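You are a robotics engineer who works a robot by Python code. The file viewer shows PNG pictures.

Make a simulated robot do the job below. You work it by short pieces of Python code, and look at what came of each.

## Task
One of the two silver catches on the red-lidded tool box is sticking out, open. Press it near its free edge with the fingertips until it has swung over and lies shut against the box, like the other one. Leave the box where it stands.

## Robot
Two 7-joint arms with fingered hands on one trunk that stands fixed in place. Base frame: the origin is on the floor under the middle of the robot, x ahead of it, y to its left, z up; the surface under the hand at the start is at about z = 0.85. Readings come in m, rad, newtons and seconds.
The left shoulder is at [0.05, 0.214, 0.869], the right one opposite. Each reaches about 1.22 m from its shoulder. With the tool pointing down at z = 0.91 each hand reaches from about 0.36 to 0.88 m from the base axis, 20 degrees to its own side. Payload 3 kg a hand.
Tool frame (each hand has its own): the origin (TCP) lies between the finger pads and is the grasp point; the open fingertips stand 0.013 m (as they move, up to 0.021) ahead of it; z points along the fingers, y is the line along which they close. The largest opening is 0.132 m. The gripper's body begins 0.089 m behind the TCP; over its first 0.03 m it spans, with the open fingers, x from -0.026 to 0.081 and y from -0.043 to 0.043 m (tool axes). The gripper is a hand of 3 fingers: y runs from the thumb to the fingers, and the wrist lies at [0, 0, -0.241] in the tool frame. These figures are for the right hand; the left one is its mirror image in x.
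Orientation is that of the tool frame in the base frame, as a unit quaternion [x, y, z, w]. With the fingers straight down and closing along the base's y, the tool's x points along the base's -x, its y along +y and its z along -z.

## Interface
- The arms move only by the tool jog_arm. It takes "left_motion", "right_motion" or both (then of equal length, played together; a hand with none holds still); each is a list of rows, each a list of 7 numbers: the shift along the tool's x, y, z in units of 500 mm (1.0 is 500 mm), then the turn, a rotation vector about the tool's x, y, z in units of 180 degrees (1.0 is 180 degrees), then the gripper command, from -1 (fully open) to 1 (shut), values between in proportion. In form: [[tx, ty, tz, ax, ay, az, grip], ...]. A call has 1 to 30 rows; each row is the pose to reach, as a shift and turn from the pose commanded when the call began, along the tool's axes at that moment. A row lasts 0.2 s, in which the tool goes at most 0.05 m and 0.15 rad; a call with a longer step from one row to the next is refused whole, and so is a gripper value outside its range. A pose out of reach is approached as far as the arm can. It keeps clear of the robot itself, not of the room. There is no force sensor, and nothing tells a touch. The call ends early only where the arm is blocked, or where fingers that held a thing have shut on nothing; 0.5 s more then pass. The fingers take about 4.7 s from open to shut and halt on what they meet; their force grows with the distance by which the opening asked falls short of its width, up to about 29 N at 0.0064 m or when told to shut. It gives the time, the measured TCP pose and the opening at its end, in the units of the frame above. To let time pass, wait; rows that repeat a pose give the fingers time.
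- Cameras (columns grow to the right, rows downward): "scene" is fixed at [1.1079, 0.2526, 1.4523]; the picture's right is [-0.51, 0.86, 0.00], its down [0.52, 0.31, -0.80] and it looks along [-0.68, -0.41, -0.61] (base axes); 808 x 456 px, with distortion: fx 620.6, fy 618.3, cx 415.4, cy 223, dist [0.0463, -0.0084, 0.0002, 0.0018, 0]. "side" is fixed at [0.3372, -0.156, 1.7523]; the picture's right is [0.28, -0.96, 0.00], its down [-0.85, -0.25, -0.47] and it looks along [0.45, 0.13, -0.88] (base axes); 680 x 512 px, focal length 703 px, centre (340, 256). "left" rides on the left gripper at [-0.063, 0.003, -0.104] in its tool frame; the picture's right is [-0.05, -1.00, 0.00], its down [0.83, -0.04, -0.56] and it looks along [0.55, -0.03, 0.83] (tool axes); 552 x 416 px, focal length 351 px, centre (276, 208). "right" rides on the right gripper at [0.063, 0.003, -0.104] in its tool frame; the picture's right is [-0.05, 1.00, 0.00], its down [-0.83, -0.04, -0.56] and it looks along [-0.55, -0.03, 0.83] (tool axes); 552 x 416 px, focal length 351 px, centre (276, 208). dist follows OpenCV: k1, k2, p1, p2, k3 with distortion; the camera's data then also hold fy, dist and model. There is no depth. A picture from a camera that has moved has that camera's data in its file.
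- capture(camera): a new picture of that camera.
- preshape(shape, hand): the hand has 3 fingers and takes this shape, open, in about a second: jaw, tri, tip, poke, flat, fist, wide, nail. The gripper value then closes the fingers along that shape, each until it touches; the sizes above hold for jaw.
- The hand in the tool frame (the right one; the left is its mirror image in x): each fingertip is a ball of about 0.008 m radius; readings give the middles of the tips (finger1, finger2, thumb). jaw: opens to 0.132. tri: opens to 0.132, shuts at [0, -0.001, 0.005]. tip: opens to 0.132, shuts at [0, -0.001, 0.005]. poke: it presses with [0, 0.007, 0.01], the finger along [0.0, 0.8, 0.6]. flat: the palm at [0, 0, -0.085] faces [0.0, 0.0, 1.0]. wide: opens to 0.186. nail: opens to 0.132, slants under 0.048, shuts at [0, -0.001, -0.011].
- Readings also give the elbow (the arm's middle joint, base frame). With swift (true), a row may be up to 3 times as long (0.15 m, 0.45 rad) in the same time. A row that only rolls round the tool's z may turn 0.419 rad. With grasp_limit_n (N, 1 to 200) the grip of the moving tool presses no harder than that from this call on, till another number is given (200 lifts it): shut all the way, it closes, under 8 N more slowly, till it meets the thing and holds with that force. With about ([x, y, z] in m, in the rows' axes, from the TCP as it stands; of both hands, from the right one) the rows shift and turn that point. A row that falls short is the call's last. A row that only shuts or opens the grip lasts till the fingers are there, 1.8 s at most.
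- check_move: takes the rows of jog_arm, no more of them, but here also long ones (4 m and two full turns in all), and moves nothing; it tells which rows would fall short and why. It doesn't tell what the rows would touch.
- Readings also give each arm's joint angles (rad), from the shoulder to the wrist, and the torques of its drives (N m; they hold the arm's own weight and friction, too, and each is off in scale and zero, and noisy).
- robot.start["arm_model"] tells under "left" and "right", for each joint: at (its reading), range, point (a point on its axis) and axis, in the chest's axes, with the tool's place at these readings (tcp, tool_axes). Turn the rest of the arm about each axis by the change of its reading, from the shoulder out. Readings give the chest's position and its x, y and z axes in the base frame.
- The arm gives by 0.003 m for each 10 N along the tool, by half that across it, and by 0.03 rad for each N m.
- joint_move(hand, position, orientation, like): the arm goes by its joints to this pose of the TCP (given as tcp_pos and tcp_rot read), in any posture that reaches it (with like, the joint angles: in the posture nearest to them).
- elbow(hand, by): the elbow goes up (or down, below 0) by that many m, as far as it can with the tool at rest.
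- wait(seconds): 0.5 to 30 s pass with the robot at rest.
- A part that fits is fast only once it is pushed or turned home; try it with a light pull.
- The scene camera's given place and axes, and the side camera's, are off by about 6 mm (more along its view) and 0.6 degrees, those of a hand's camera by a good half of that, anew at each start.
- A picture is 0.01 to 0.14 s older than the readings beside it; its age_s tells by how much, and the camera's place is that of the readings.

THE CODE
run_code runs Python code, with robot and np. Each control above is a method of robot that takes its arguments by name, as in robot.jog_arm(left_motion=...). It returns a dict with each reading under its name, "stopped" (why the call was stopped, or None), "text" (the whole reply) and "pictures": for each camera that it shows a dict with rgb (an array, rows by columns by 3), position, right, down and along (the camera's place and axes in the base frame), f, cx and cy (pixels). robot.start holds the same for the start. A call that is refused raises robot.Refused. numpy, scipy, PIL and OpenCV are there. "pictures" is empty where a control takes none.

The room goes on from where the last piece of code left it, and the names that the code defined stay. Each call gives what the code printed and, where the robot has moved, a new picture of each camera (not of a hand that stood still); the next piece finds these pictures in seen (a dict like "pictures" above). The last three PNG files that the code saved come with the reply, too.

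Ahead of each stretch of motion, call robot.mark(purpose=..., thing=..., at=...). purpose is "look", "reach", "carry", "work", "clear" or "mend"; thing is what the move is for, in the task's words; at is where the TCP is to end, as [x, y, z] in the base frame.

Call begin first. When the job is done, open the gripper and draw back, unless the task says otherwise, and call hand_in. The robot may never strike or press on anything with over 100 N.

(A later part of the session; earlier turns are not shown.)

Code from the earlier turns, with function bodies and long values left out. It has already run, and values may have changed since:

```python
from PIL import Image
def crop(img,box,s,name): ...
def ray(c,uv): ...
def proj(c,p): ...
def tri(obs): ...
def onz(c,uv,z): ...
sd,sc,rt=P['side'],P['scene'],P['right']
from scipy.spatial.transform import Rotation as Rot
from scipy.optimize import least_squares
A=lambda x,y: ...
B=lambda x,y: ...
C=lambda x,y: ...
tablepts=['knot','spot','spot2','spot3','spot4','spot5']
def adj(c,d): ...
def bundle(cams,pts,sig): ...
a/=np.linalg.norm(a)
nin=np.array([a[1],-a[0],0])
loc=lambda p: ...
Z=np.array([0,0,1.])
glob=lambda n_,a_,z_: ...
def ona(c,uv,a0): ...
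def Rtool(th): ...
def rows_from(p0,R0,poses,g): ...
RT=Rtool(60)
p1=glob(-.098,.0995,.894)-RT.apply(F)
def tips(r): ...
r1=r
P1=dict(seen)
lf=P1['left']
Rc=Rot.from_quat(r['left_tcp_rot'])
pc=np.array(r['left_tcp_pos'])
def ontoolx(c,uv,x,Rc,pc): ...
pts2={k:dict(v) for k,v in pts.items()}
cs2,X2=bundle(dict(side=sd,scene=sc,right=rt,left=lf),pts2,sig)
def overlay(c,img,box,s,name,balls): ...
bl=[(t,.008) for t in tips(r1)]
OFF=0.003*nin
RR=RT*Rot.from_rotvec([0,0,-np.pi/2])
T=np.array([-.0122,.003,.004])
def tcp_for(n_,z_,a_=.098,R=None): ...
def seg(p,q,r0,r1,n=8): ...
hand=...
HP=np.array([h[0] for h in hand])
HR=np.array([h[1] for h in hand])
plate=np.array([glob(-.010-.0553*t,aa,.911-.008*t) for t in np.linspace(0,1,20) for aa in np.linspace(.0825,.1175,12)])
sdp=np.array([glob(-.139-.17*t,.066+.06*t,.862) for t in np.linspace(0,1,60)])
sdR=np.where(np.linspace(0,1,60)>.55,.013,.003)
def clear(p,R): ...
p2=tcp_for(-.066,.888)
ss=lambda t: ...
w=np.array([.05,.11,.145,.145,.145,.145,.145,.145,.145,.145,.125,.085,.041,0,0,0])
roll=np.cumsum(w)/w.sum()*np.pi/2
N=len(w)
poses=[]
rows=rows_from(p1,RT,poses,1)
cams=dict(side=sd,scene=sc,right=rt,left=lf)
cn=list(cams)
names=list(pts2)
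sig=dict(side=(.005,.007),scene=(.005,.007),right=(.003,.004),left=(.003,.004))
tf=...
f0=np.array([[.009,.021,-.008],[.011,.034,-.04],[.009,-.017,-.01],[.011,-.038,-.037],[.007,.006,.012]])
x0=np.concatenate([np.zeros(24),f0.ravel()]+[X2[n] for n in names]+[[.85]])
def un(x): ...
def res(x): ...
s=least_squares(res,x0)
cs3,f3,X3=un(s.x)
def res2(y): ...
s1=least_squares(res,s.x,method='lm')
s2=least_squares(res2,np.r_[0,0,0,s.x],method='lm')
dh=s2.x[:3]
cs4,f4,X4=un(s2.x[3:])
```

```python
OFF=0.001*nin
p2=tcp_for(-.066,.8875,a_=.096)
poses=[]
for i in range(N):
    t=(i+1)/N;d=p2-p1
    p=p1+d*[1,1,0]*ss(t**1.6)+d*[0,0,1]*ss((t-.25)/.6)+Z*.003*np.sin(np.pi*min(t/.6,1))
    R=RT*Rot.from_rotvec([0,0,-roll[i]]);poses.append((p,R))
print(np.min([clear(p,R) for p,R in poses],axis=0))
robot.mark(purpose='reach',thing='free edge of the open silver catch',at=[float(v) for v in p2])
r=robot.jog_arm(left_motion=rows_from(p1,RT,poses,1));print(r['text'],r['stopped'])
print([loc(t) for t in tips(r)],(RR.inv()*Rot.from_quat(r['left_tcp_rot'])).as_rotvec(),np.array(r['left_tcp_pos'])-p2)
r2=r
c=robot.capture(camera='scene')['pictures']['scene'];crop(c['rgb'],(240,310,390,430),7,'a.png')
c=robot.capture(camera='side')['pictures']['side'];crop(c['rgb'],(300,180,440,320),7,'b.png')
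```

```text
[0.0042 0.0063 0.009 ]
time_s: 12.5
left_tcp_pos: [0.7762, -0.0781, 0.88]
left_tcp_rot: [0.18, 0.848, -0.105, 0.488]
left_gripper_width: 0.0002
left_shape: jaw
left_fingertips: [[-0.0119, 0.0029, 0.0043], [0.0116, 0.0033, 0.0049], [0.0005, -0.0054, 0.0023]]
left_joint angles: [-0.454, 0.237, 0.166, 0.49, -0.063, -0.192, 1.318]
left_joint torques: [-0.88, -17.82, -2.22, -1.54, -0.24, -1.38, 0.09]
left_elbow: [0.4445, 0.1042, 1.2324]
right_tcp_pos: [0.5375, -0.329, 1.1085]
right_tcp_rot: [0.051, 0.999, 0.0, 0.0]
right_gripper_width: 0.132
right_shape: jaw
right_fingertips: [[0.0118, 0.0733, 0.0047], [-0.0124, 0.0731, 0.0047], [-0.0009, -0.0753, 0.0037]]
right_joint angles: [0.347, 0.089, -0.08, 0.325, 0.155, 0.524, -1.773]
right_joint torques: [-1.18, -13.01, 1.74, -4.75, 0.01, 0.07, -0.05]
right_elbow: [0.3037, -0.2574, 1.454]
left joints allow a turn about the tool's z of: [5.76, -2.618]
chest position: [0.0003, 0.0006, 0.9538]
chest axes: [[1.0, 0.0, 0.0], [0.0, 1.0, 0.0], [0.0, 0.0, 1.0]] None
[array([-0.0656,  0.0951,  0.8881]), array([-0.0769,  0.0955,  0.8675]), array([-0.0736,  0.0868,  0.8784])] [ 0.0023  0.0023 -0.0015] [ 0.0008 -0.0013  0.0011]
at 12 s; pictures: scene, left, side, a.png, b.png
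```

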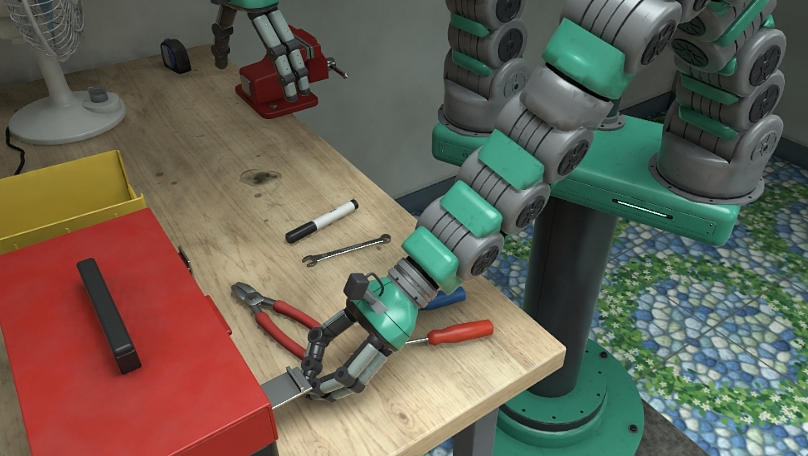

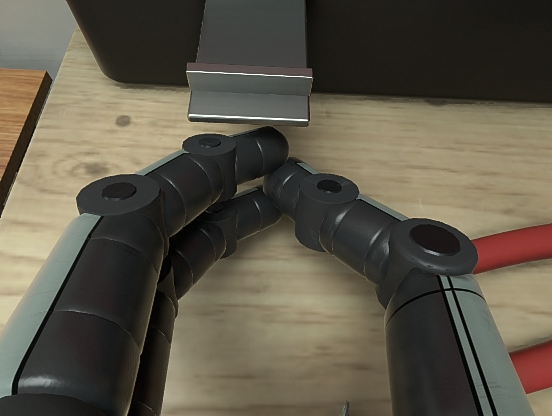

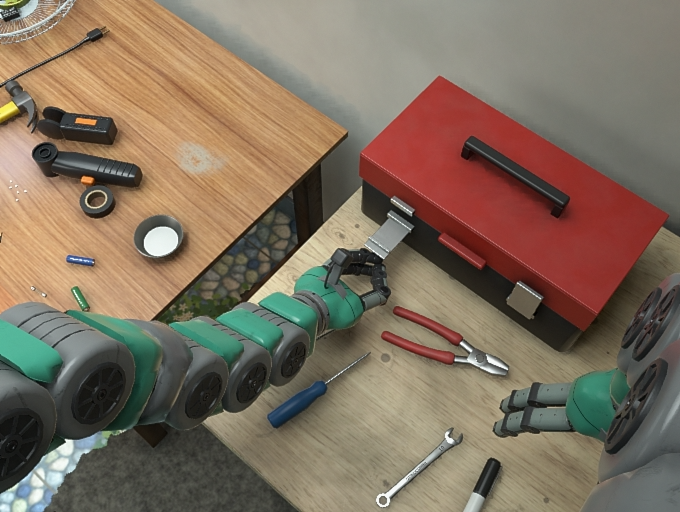

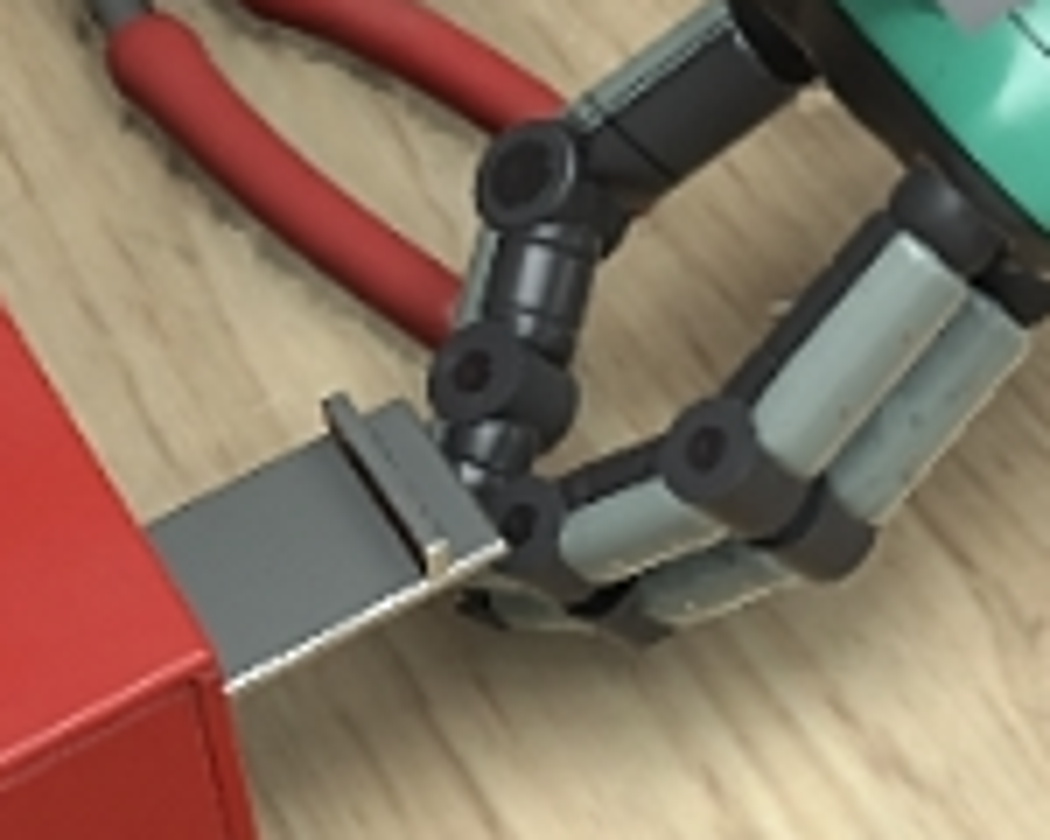

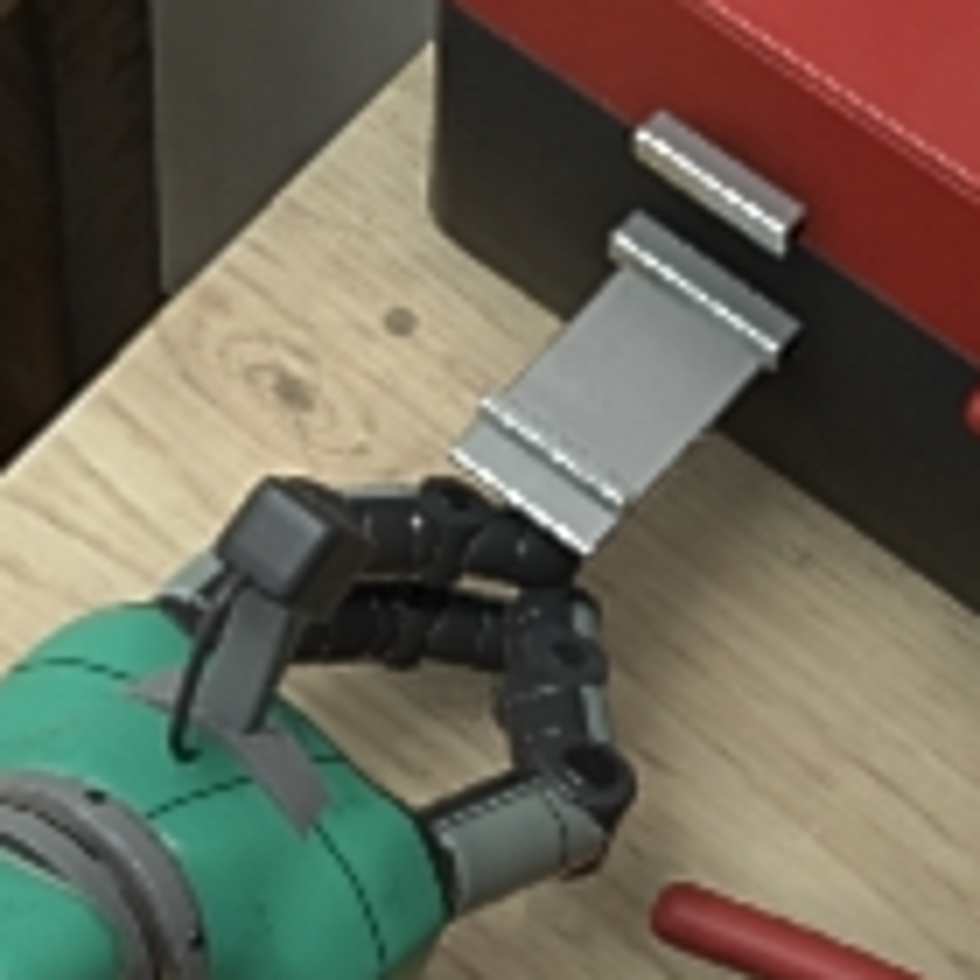

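```python
l2=seen['left']
for n in['tipL','tipR','ribL','ribR']:print(n,proj(l2,X2[n]))
H=np.array([-.010,.912]);rho=.0465;e=.0115
way=[(-.064,.8876,.097),(-.0605,.8883,.0985),(-.0575,.891,.100)]
for ph in np.radians([97,90,82,74,66,58,50,42,34,27,20,14,9,5,2,0,-1]):
    q=H+rho*np.array([-np.sin(ph),np.cos(ph)])+e*np.array([-np.cos(ph),-np.sin(ph)]);way.append((q[0],q[1],.101))
poses=[(tcp_for(*w_),RR) for w_ in way];print(np.array(way)[[3,-1]])
p3=poses[-1][0]
robot.mark(purpose='work',thing='open silver catch of the tool box',at=[float(v) for v in p3])
r=robot.jog_arm(left_motion=rows_from(p2,RR,poses,1));print(r['text'],r['stopped'])
print([loc(t) for t in tips(r)],(RR.inv()*Rot.from_quat(r['left_tcp_rot'])).as_rotvec(),np.array(r['left_tcp_pos'])-p3)
r3=r
c=robot.capture(camera='scene')['pictures']['scene'];crop(c['rgb'],(210,310,360,430),7,'a.png')
c=robot.capture(camera='side')['pictures']['side'];crop(c['rgb'],(330,150,450,270),8,'b.png')
```

```text
tipL [198.4706 113.2061]
tipR [315.0549 118.6365]
ribL [198.3963  68.2579]
ribR [318.1107  73.7034]
[[-0.0548  0.8949  0.101 ]
 [-0.0207  0.9587  0.101 ]]
time_s: 16.8
left_tcp_pos: [0.8185, -0.0927, 0.9501]
left_tcp_rot: [0.18, 0.848, -0.106, 0.487]
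left_gripper_width: 0.0002
left_shape: jaw
left_fingertips: [[-0.0119, 0.0029, 0.0043], [0.0116, 0.0033, 0.0049], [0.0005, -0.0054, 0.0023]]
left_joint angles: [-0.476, 0.227, 0.154, 0.429, -0.009, -0.103, 1.309]
left_joint torques: [-0.61, -21.86, -2.44, -9.0, -0.13, -2.57, 0.09]
left_elbow: [0.4405, 0.0975, 1.2715]
right_tcp_pos: [0.5374, -0.3291, 1.1085]
right_tcp_rot: [0.051, 0.999, 0.0, 0.0]
right_gripper_width: 0.132
right_shape: jaw
right_fingertips: [[0.0118, 0.0733, 0.0047], [-0.0124, 0.0731, 0.0047], [-0.0009, -0.0753, 0.0037]]
right_joint angles: [0.347, 0.089, -0.08, 0.325, 0.155, 0.524, -1.773]
right_joint torques: [-1.61, -13.2, 0.95, -4.25, 0.06, 0.01, 0.07]
right_elbow: [0.3037, -0.2574, 1.454]
left joints allow a turn about the tool's z of: [6.109, -3.142]
chest position: [0.0003, 0.0006, 0.9538]
chest axes: [[1.0, 0.0, 0.0], [0.0, 1.0, 0.0], [0.0, 0.0, 1.0]] None
[array([-0.021 ,  0.0989,  0.9582]), array([-0.0323,  0.0993,  0.9376]), array([-0.029 ,  0.0906,  0.9485])] [ 0.0043  0.0036 -0.0026] [-0.0003 -0.002  -0.    ]
at 17 s; pictures: scene, left, side, a.png, b.png
```

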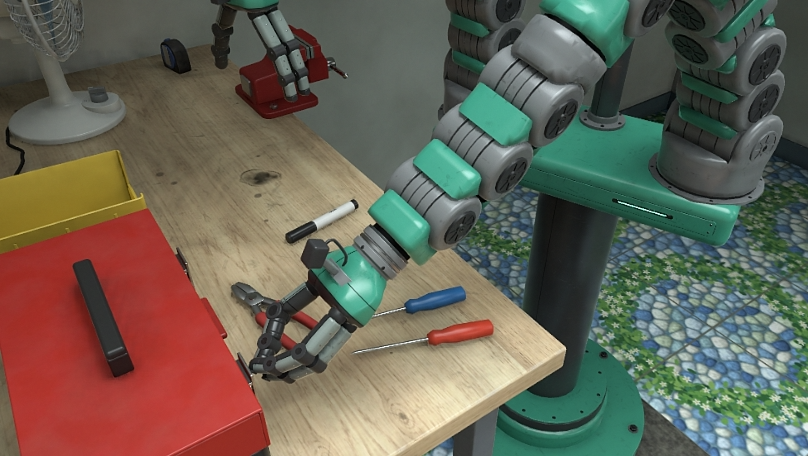

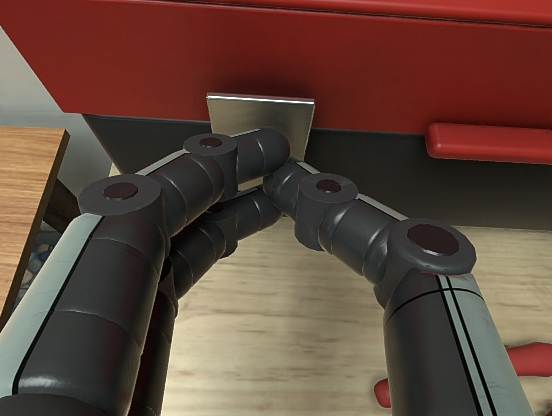

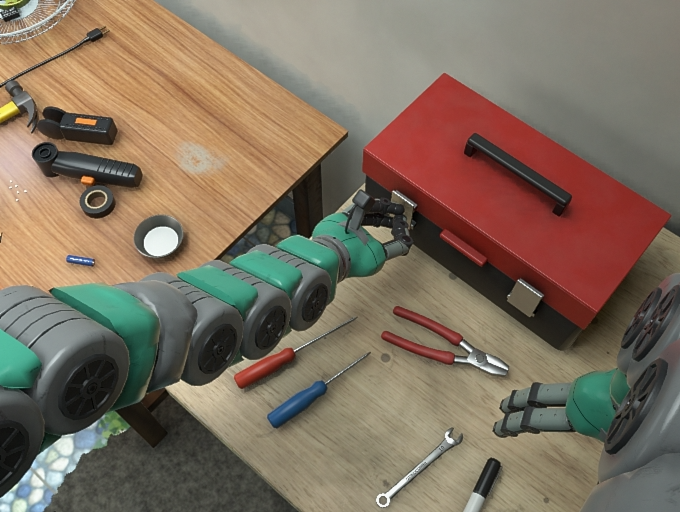

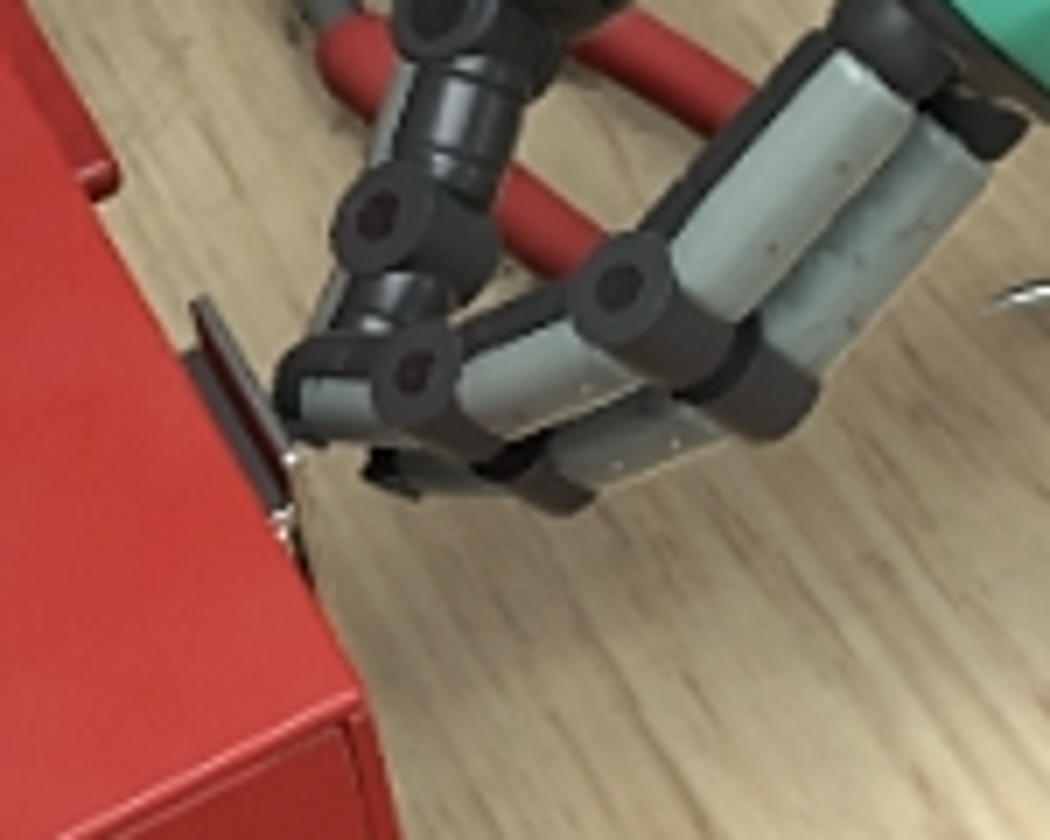

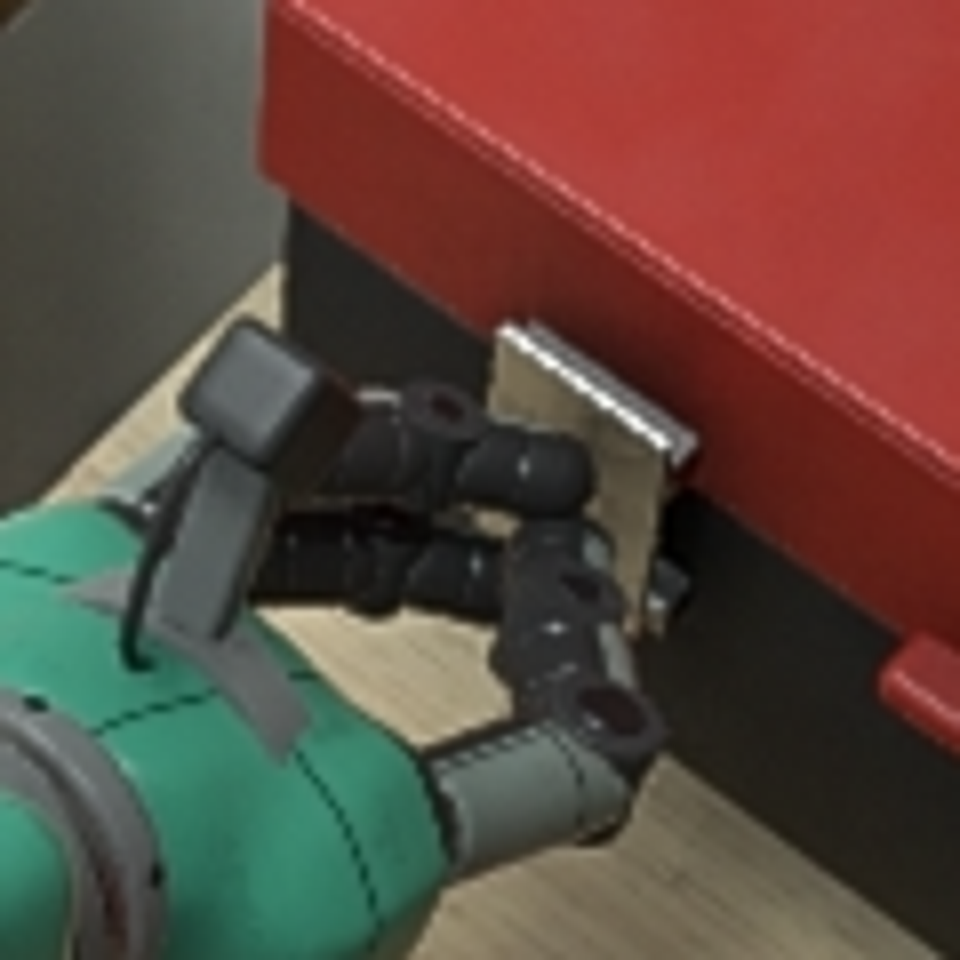

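```python
def avg(cam,n=6): return np.mean([robot.capture(camera=cam)['pictures'][cam]['rgb'].astype(float) for _ in range(n)],axis=0).astype(np.uint8)
Isd,Isc=avg('side'),avg('scene')
def tiles(img,cent,name,h=20,s=12):
    ims=[np.array(Image.fromarray(img).crop((u-h,v-h,u+h,v+h)).resize((2*h*s,2*h*s),Image.BICUBIC)) for u,v in cent]
    Image.fromarray(np.vstack([np.hstack(ims[:2]),np.hstack(ims[2:])])).save(name)
tiles(Isd,[(405,200),(530,290),(370,155),(595,315)],'a.png')
tiles(Isc,[(245,368),(183,260),(260,415),(148,212)],'b.png')
crop(seen['left']['rgb'],(180,60,340,200),6,'c.png')
```

```text
at 18 s; pictures: a.png, b.png, c.png
```

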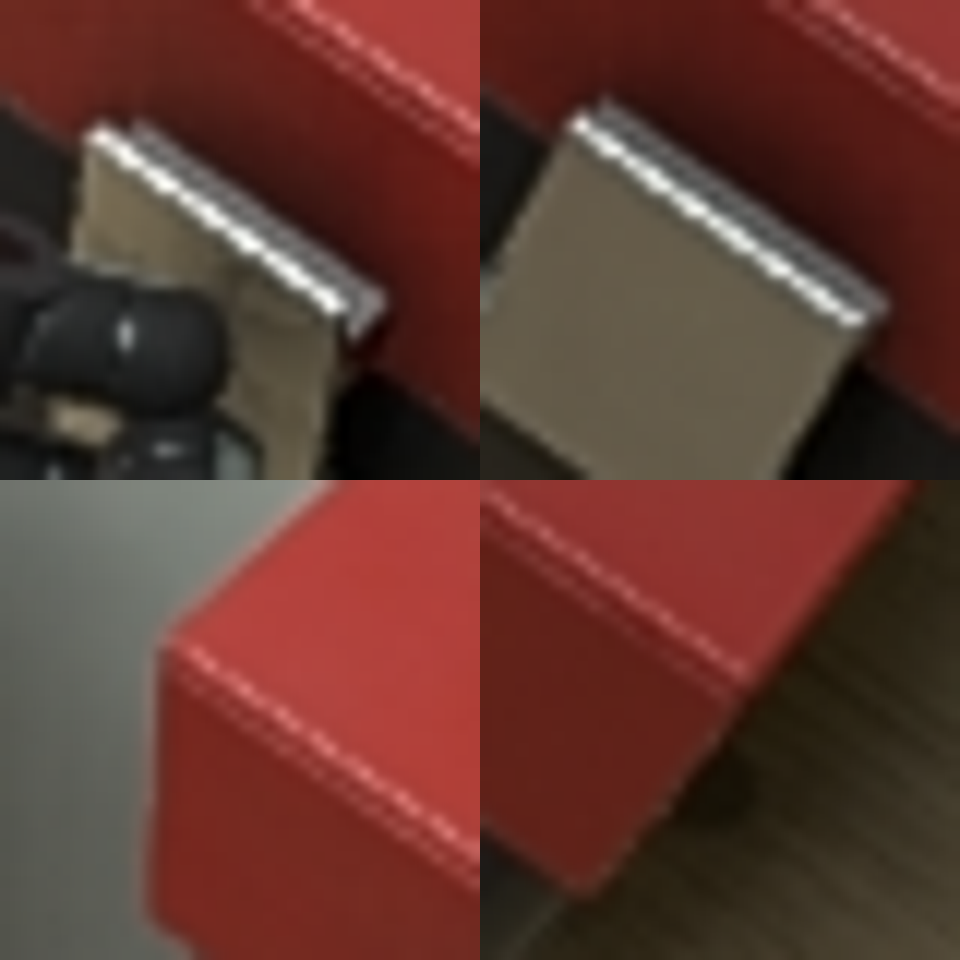

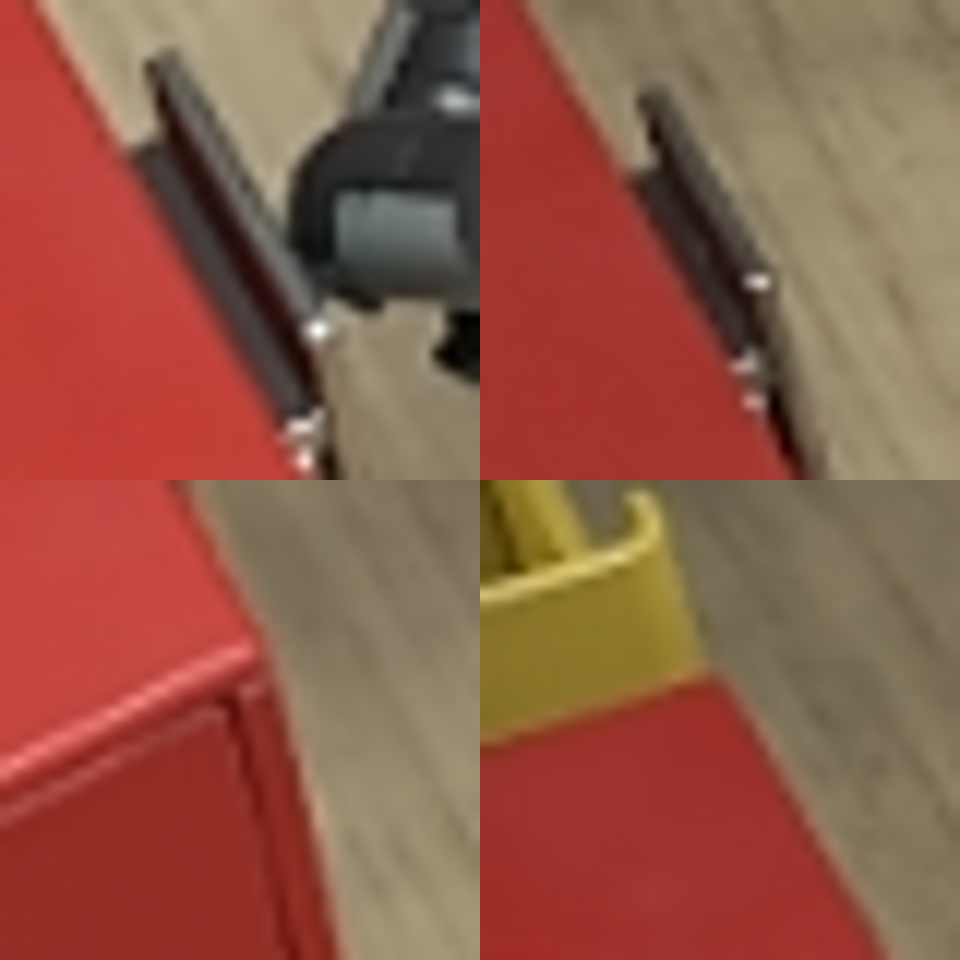

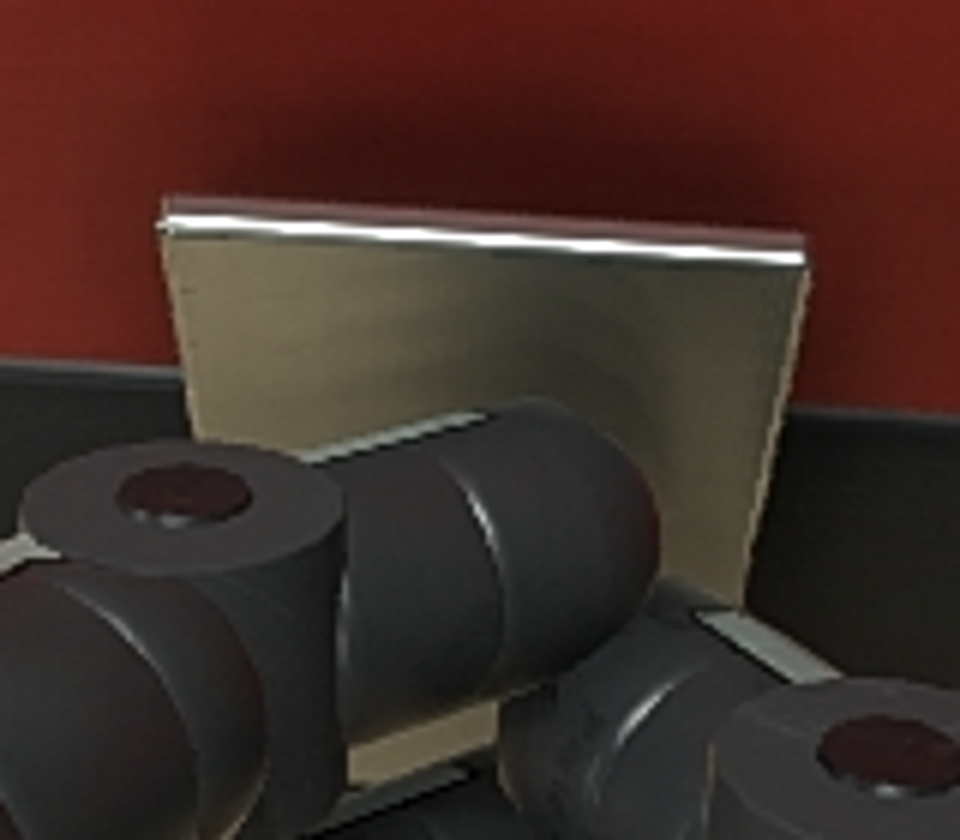

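```python
def tl(c,k,x,y): return (c[0]-20+(x-480*(k%2))/12,c[1]-20+(y-480*(k//2))/12)
csd=[(405,200),(530,290),(370,155),(595,315)];csc=[(245,368),(183,260),(260,415),(148,212)]
obs={'newL':(0,(92,132),(318,328)),'newR':(0,(343,308),(160,55)),'oldL':(1,(577,118),(758,281)),'oldR':(1,(862,324),(650,92)),'TFL':(2,(163,643),(265,645)),'TFR':(3,(750,683),(722,672))}
Y={n:tri([(cs2['side'],tl(csd[k],k,*u)),(cs2['scene'],tl(csc[k],k,*v))]) for n,(k,u,v) in obs.items()}
a2=Y['TFL'][0]-Y['TFR'][0];a2[2]=0;a2/=np.linalg.norm(a2);n2=np.array([a2[1],-a2[0],0]);O2=(Y['TFL'][0]+Y['TFR'][0])/2
for n,(p,e) in Y.items():print(n,loc(p),np.array([(p-O2)@n2,(p-O2)@a2,(p-O2)[2]]),round(e[0],4))
print('shift',O2-(X2['lidTFL']+X2['lidTFR'])/2,'yaw',np.degrees(np.arctan2(n2[1],n2[0])))
l3=dict(seen['left'])
for uv in[(207,97.3),(314.3,102.8)]:print(loc(onz(l3,uv,.9686)))
```

```text
newL [-0.0063  0.1192  0.9681] [-0.0114  0.1169 -0.027 ] 0.0004
newR [-0.0067  0.0843  0.9679] [-0.0112  0.0821 -0.0273] 0.0001
oldL [-0.009  -0.0802  0.9681] [-0.0109 -0.0824 -0.027 ] 0.0001
oldR [-0.0098 -0.1153  0.9681] [-0.0111 -0.1176 -0.027 ] 0.0001
TFL [0.0061 0.1807 0.9946] [ 0.      0.1787 -0.0005] 0.0
TFR [ 0.0004 -0.1766  0.9956] [ 0.     -0.1787  0.0005] 0.0003
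shift [ 0.0042 -0.0006  0.001 ] yaw -24.899263183136306
[-0.0075  0.1218  0.9686]
[-0.0075  0.0864  0.9686]
at 18 s; pictures: none, as the robot has not moved
```

```python
p4=p3-.16*nin+.11*Z
N=22;poses=[(p3+(p4-p3)*ss((i+1)/N),RR) for i in range(N)]
rows=rows_from(p3,RR,poses,-1)
for i in range(2):rows[i][6]=1
ck=robot.check_move(left_motion=rows)['text'];print(ck)
if 'every row is in reach' in ck:
    robot.mark(purpose='clear',thing='shut silver catch of the tool box',at=[float(v) for v in p4])
    r=robot.jog_arm(left_motion=rows);print(r['text'],r['stopped'])
    Isd,Isc=avg('side'),avg('scene')
    tiles(Isd,csd,'a.png');tiles(Isc,csc,'b.png');crop(Isd,(340,60,680,370),3,'c.png')
```

```text
every row is in reach
left fingertips at the last pose, as now bent (base frame): [[0.683, -0.028, 1.069], [0.673, -0.023, 1.048], [0.674, -0.032, 1.059]]
time_s: 22.5
left_tcp_pos: [0.6724, -0.0263, 1.0609]
left_tcp_rot: [0.18, 0.848, -0.106, 0.487]
left_gripper_width: 0.1321
left_shape: jaw
left_fingertips: [[-0.0117, 0.0739, 0.0047], [0.0118, 0.0742, 0.0054], [0.0002, -0.076, 0.0038]]
left_joint angles: [-0.358, 0.059, 0.086, 0.56, 0.007, -0.105, 1.375]
left_joint torques: [-0.53, -13.48, -0.63, -3.98, -0.03, -0.7, 0.11]
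left_elbow: [0.2946, 0.1608, 1.3778]
right_tcp_pos: [0.5374, -0.3291, 1.1085]
right_tcp_rot: [0.051, 0.999, 0.0, 0.0]
right_gripper_width: 0.132
right_shape: jaw
right_fingertips: [[0.0118, 0.0733, 0.0047], [-0.0124, 0.0731, 0.0047], [-0.0009, -0.0753, 0.0037]]
right_joint angles: [0.347, 0.089, -0.08, 0.325, 0.155, 0.524, -1.773]
right_joint torques: [-0.85, -13.14, 1.85, -4.34, -0.02, 0.04, 0.04]
right_elbow: [0.3037, -0.2574, 1.454]
left joints allow a turn about the tool's z of: [6.283, -3.142]
chest position: [0.0003, 0.0006, 0.9538]
chest axes: [[1.0, 0.0, 0.0], [0.0, 1.0, 0.0], [0.0, 0.0, 1.0]] None
at 22 s; pictures: scene, left, side, a.png, b.png, c.png
```

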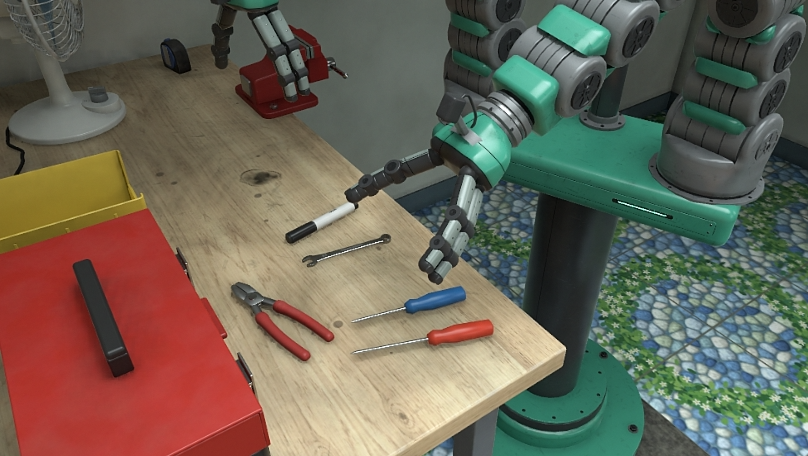

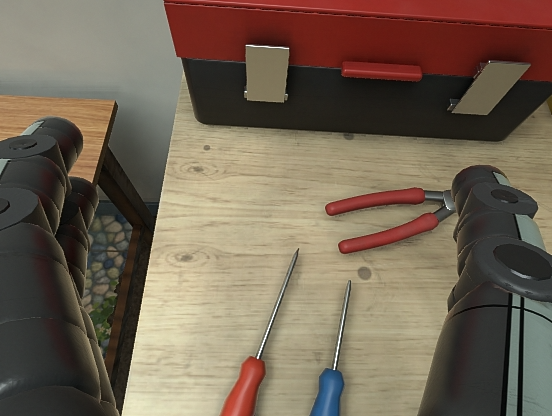

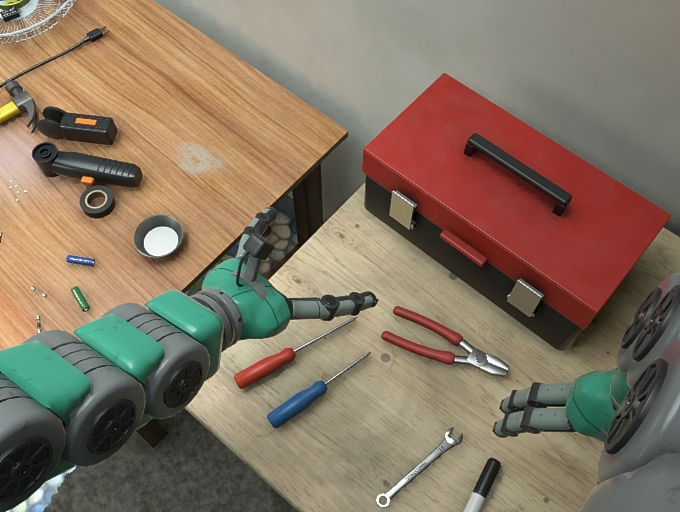

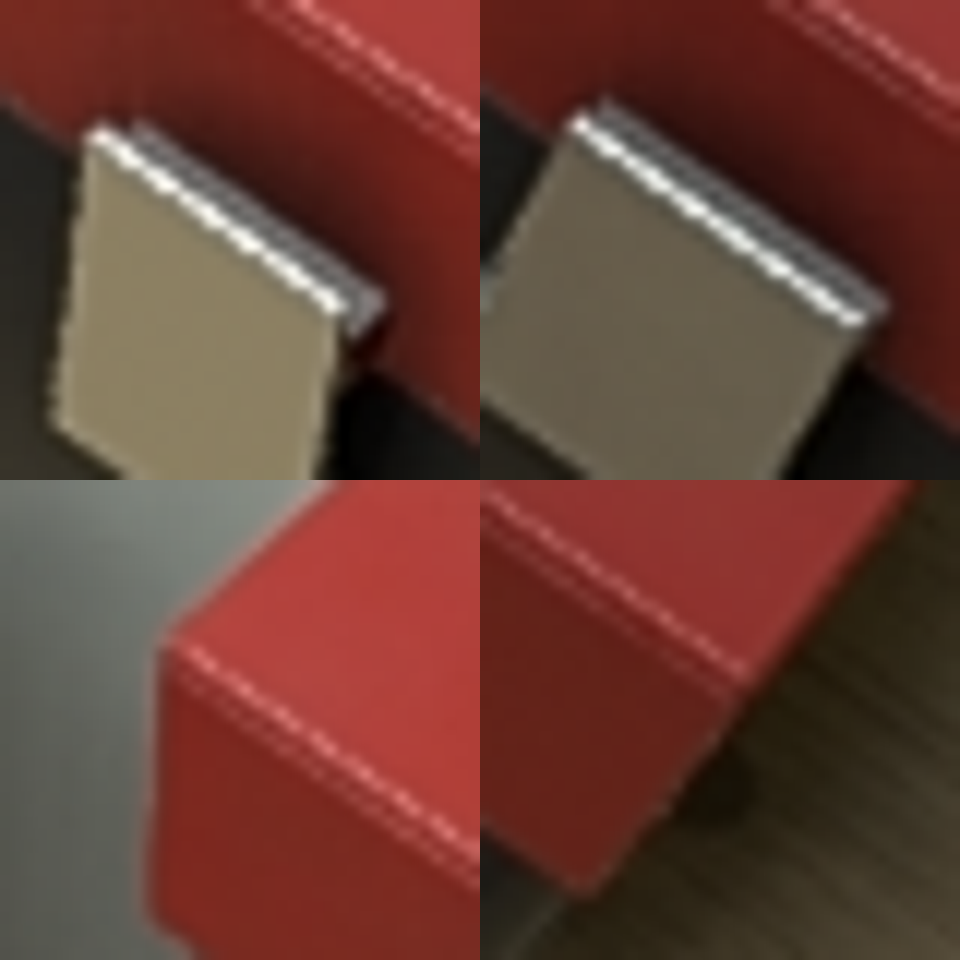

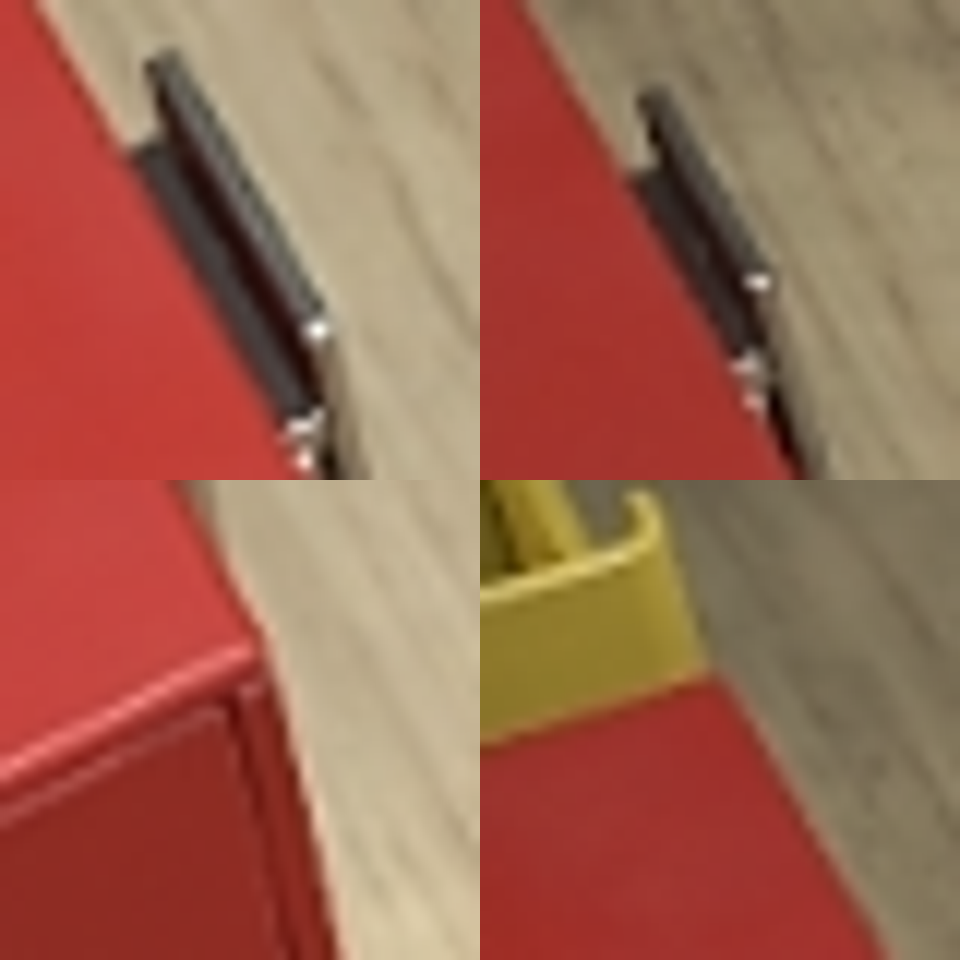

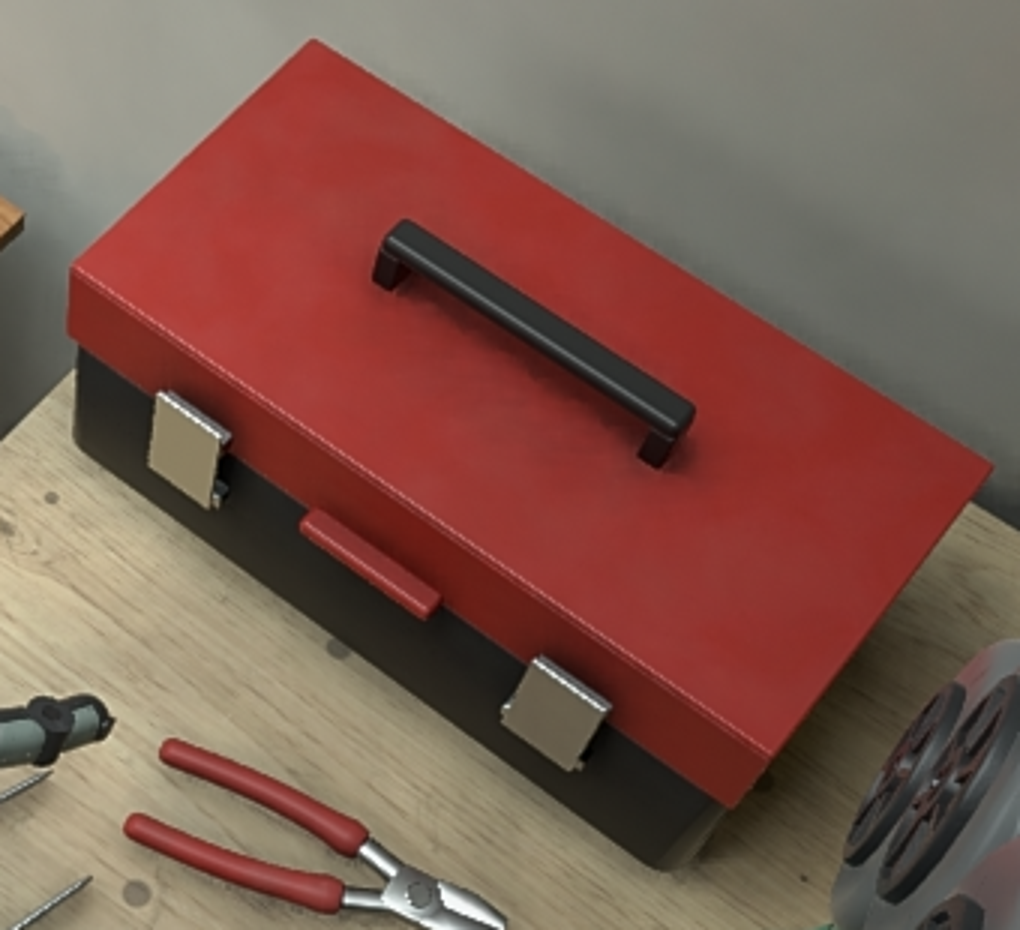

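Request:
hand_in()

```text
Handed in.
```

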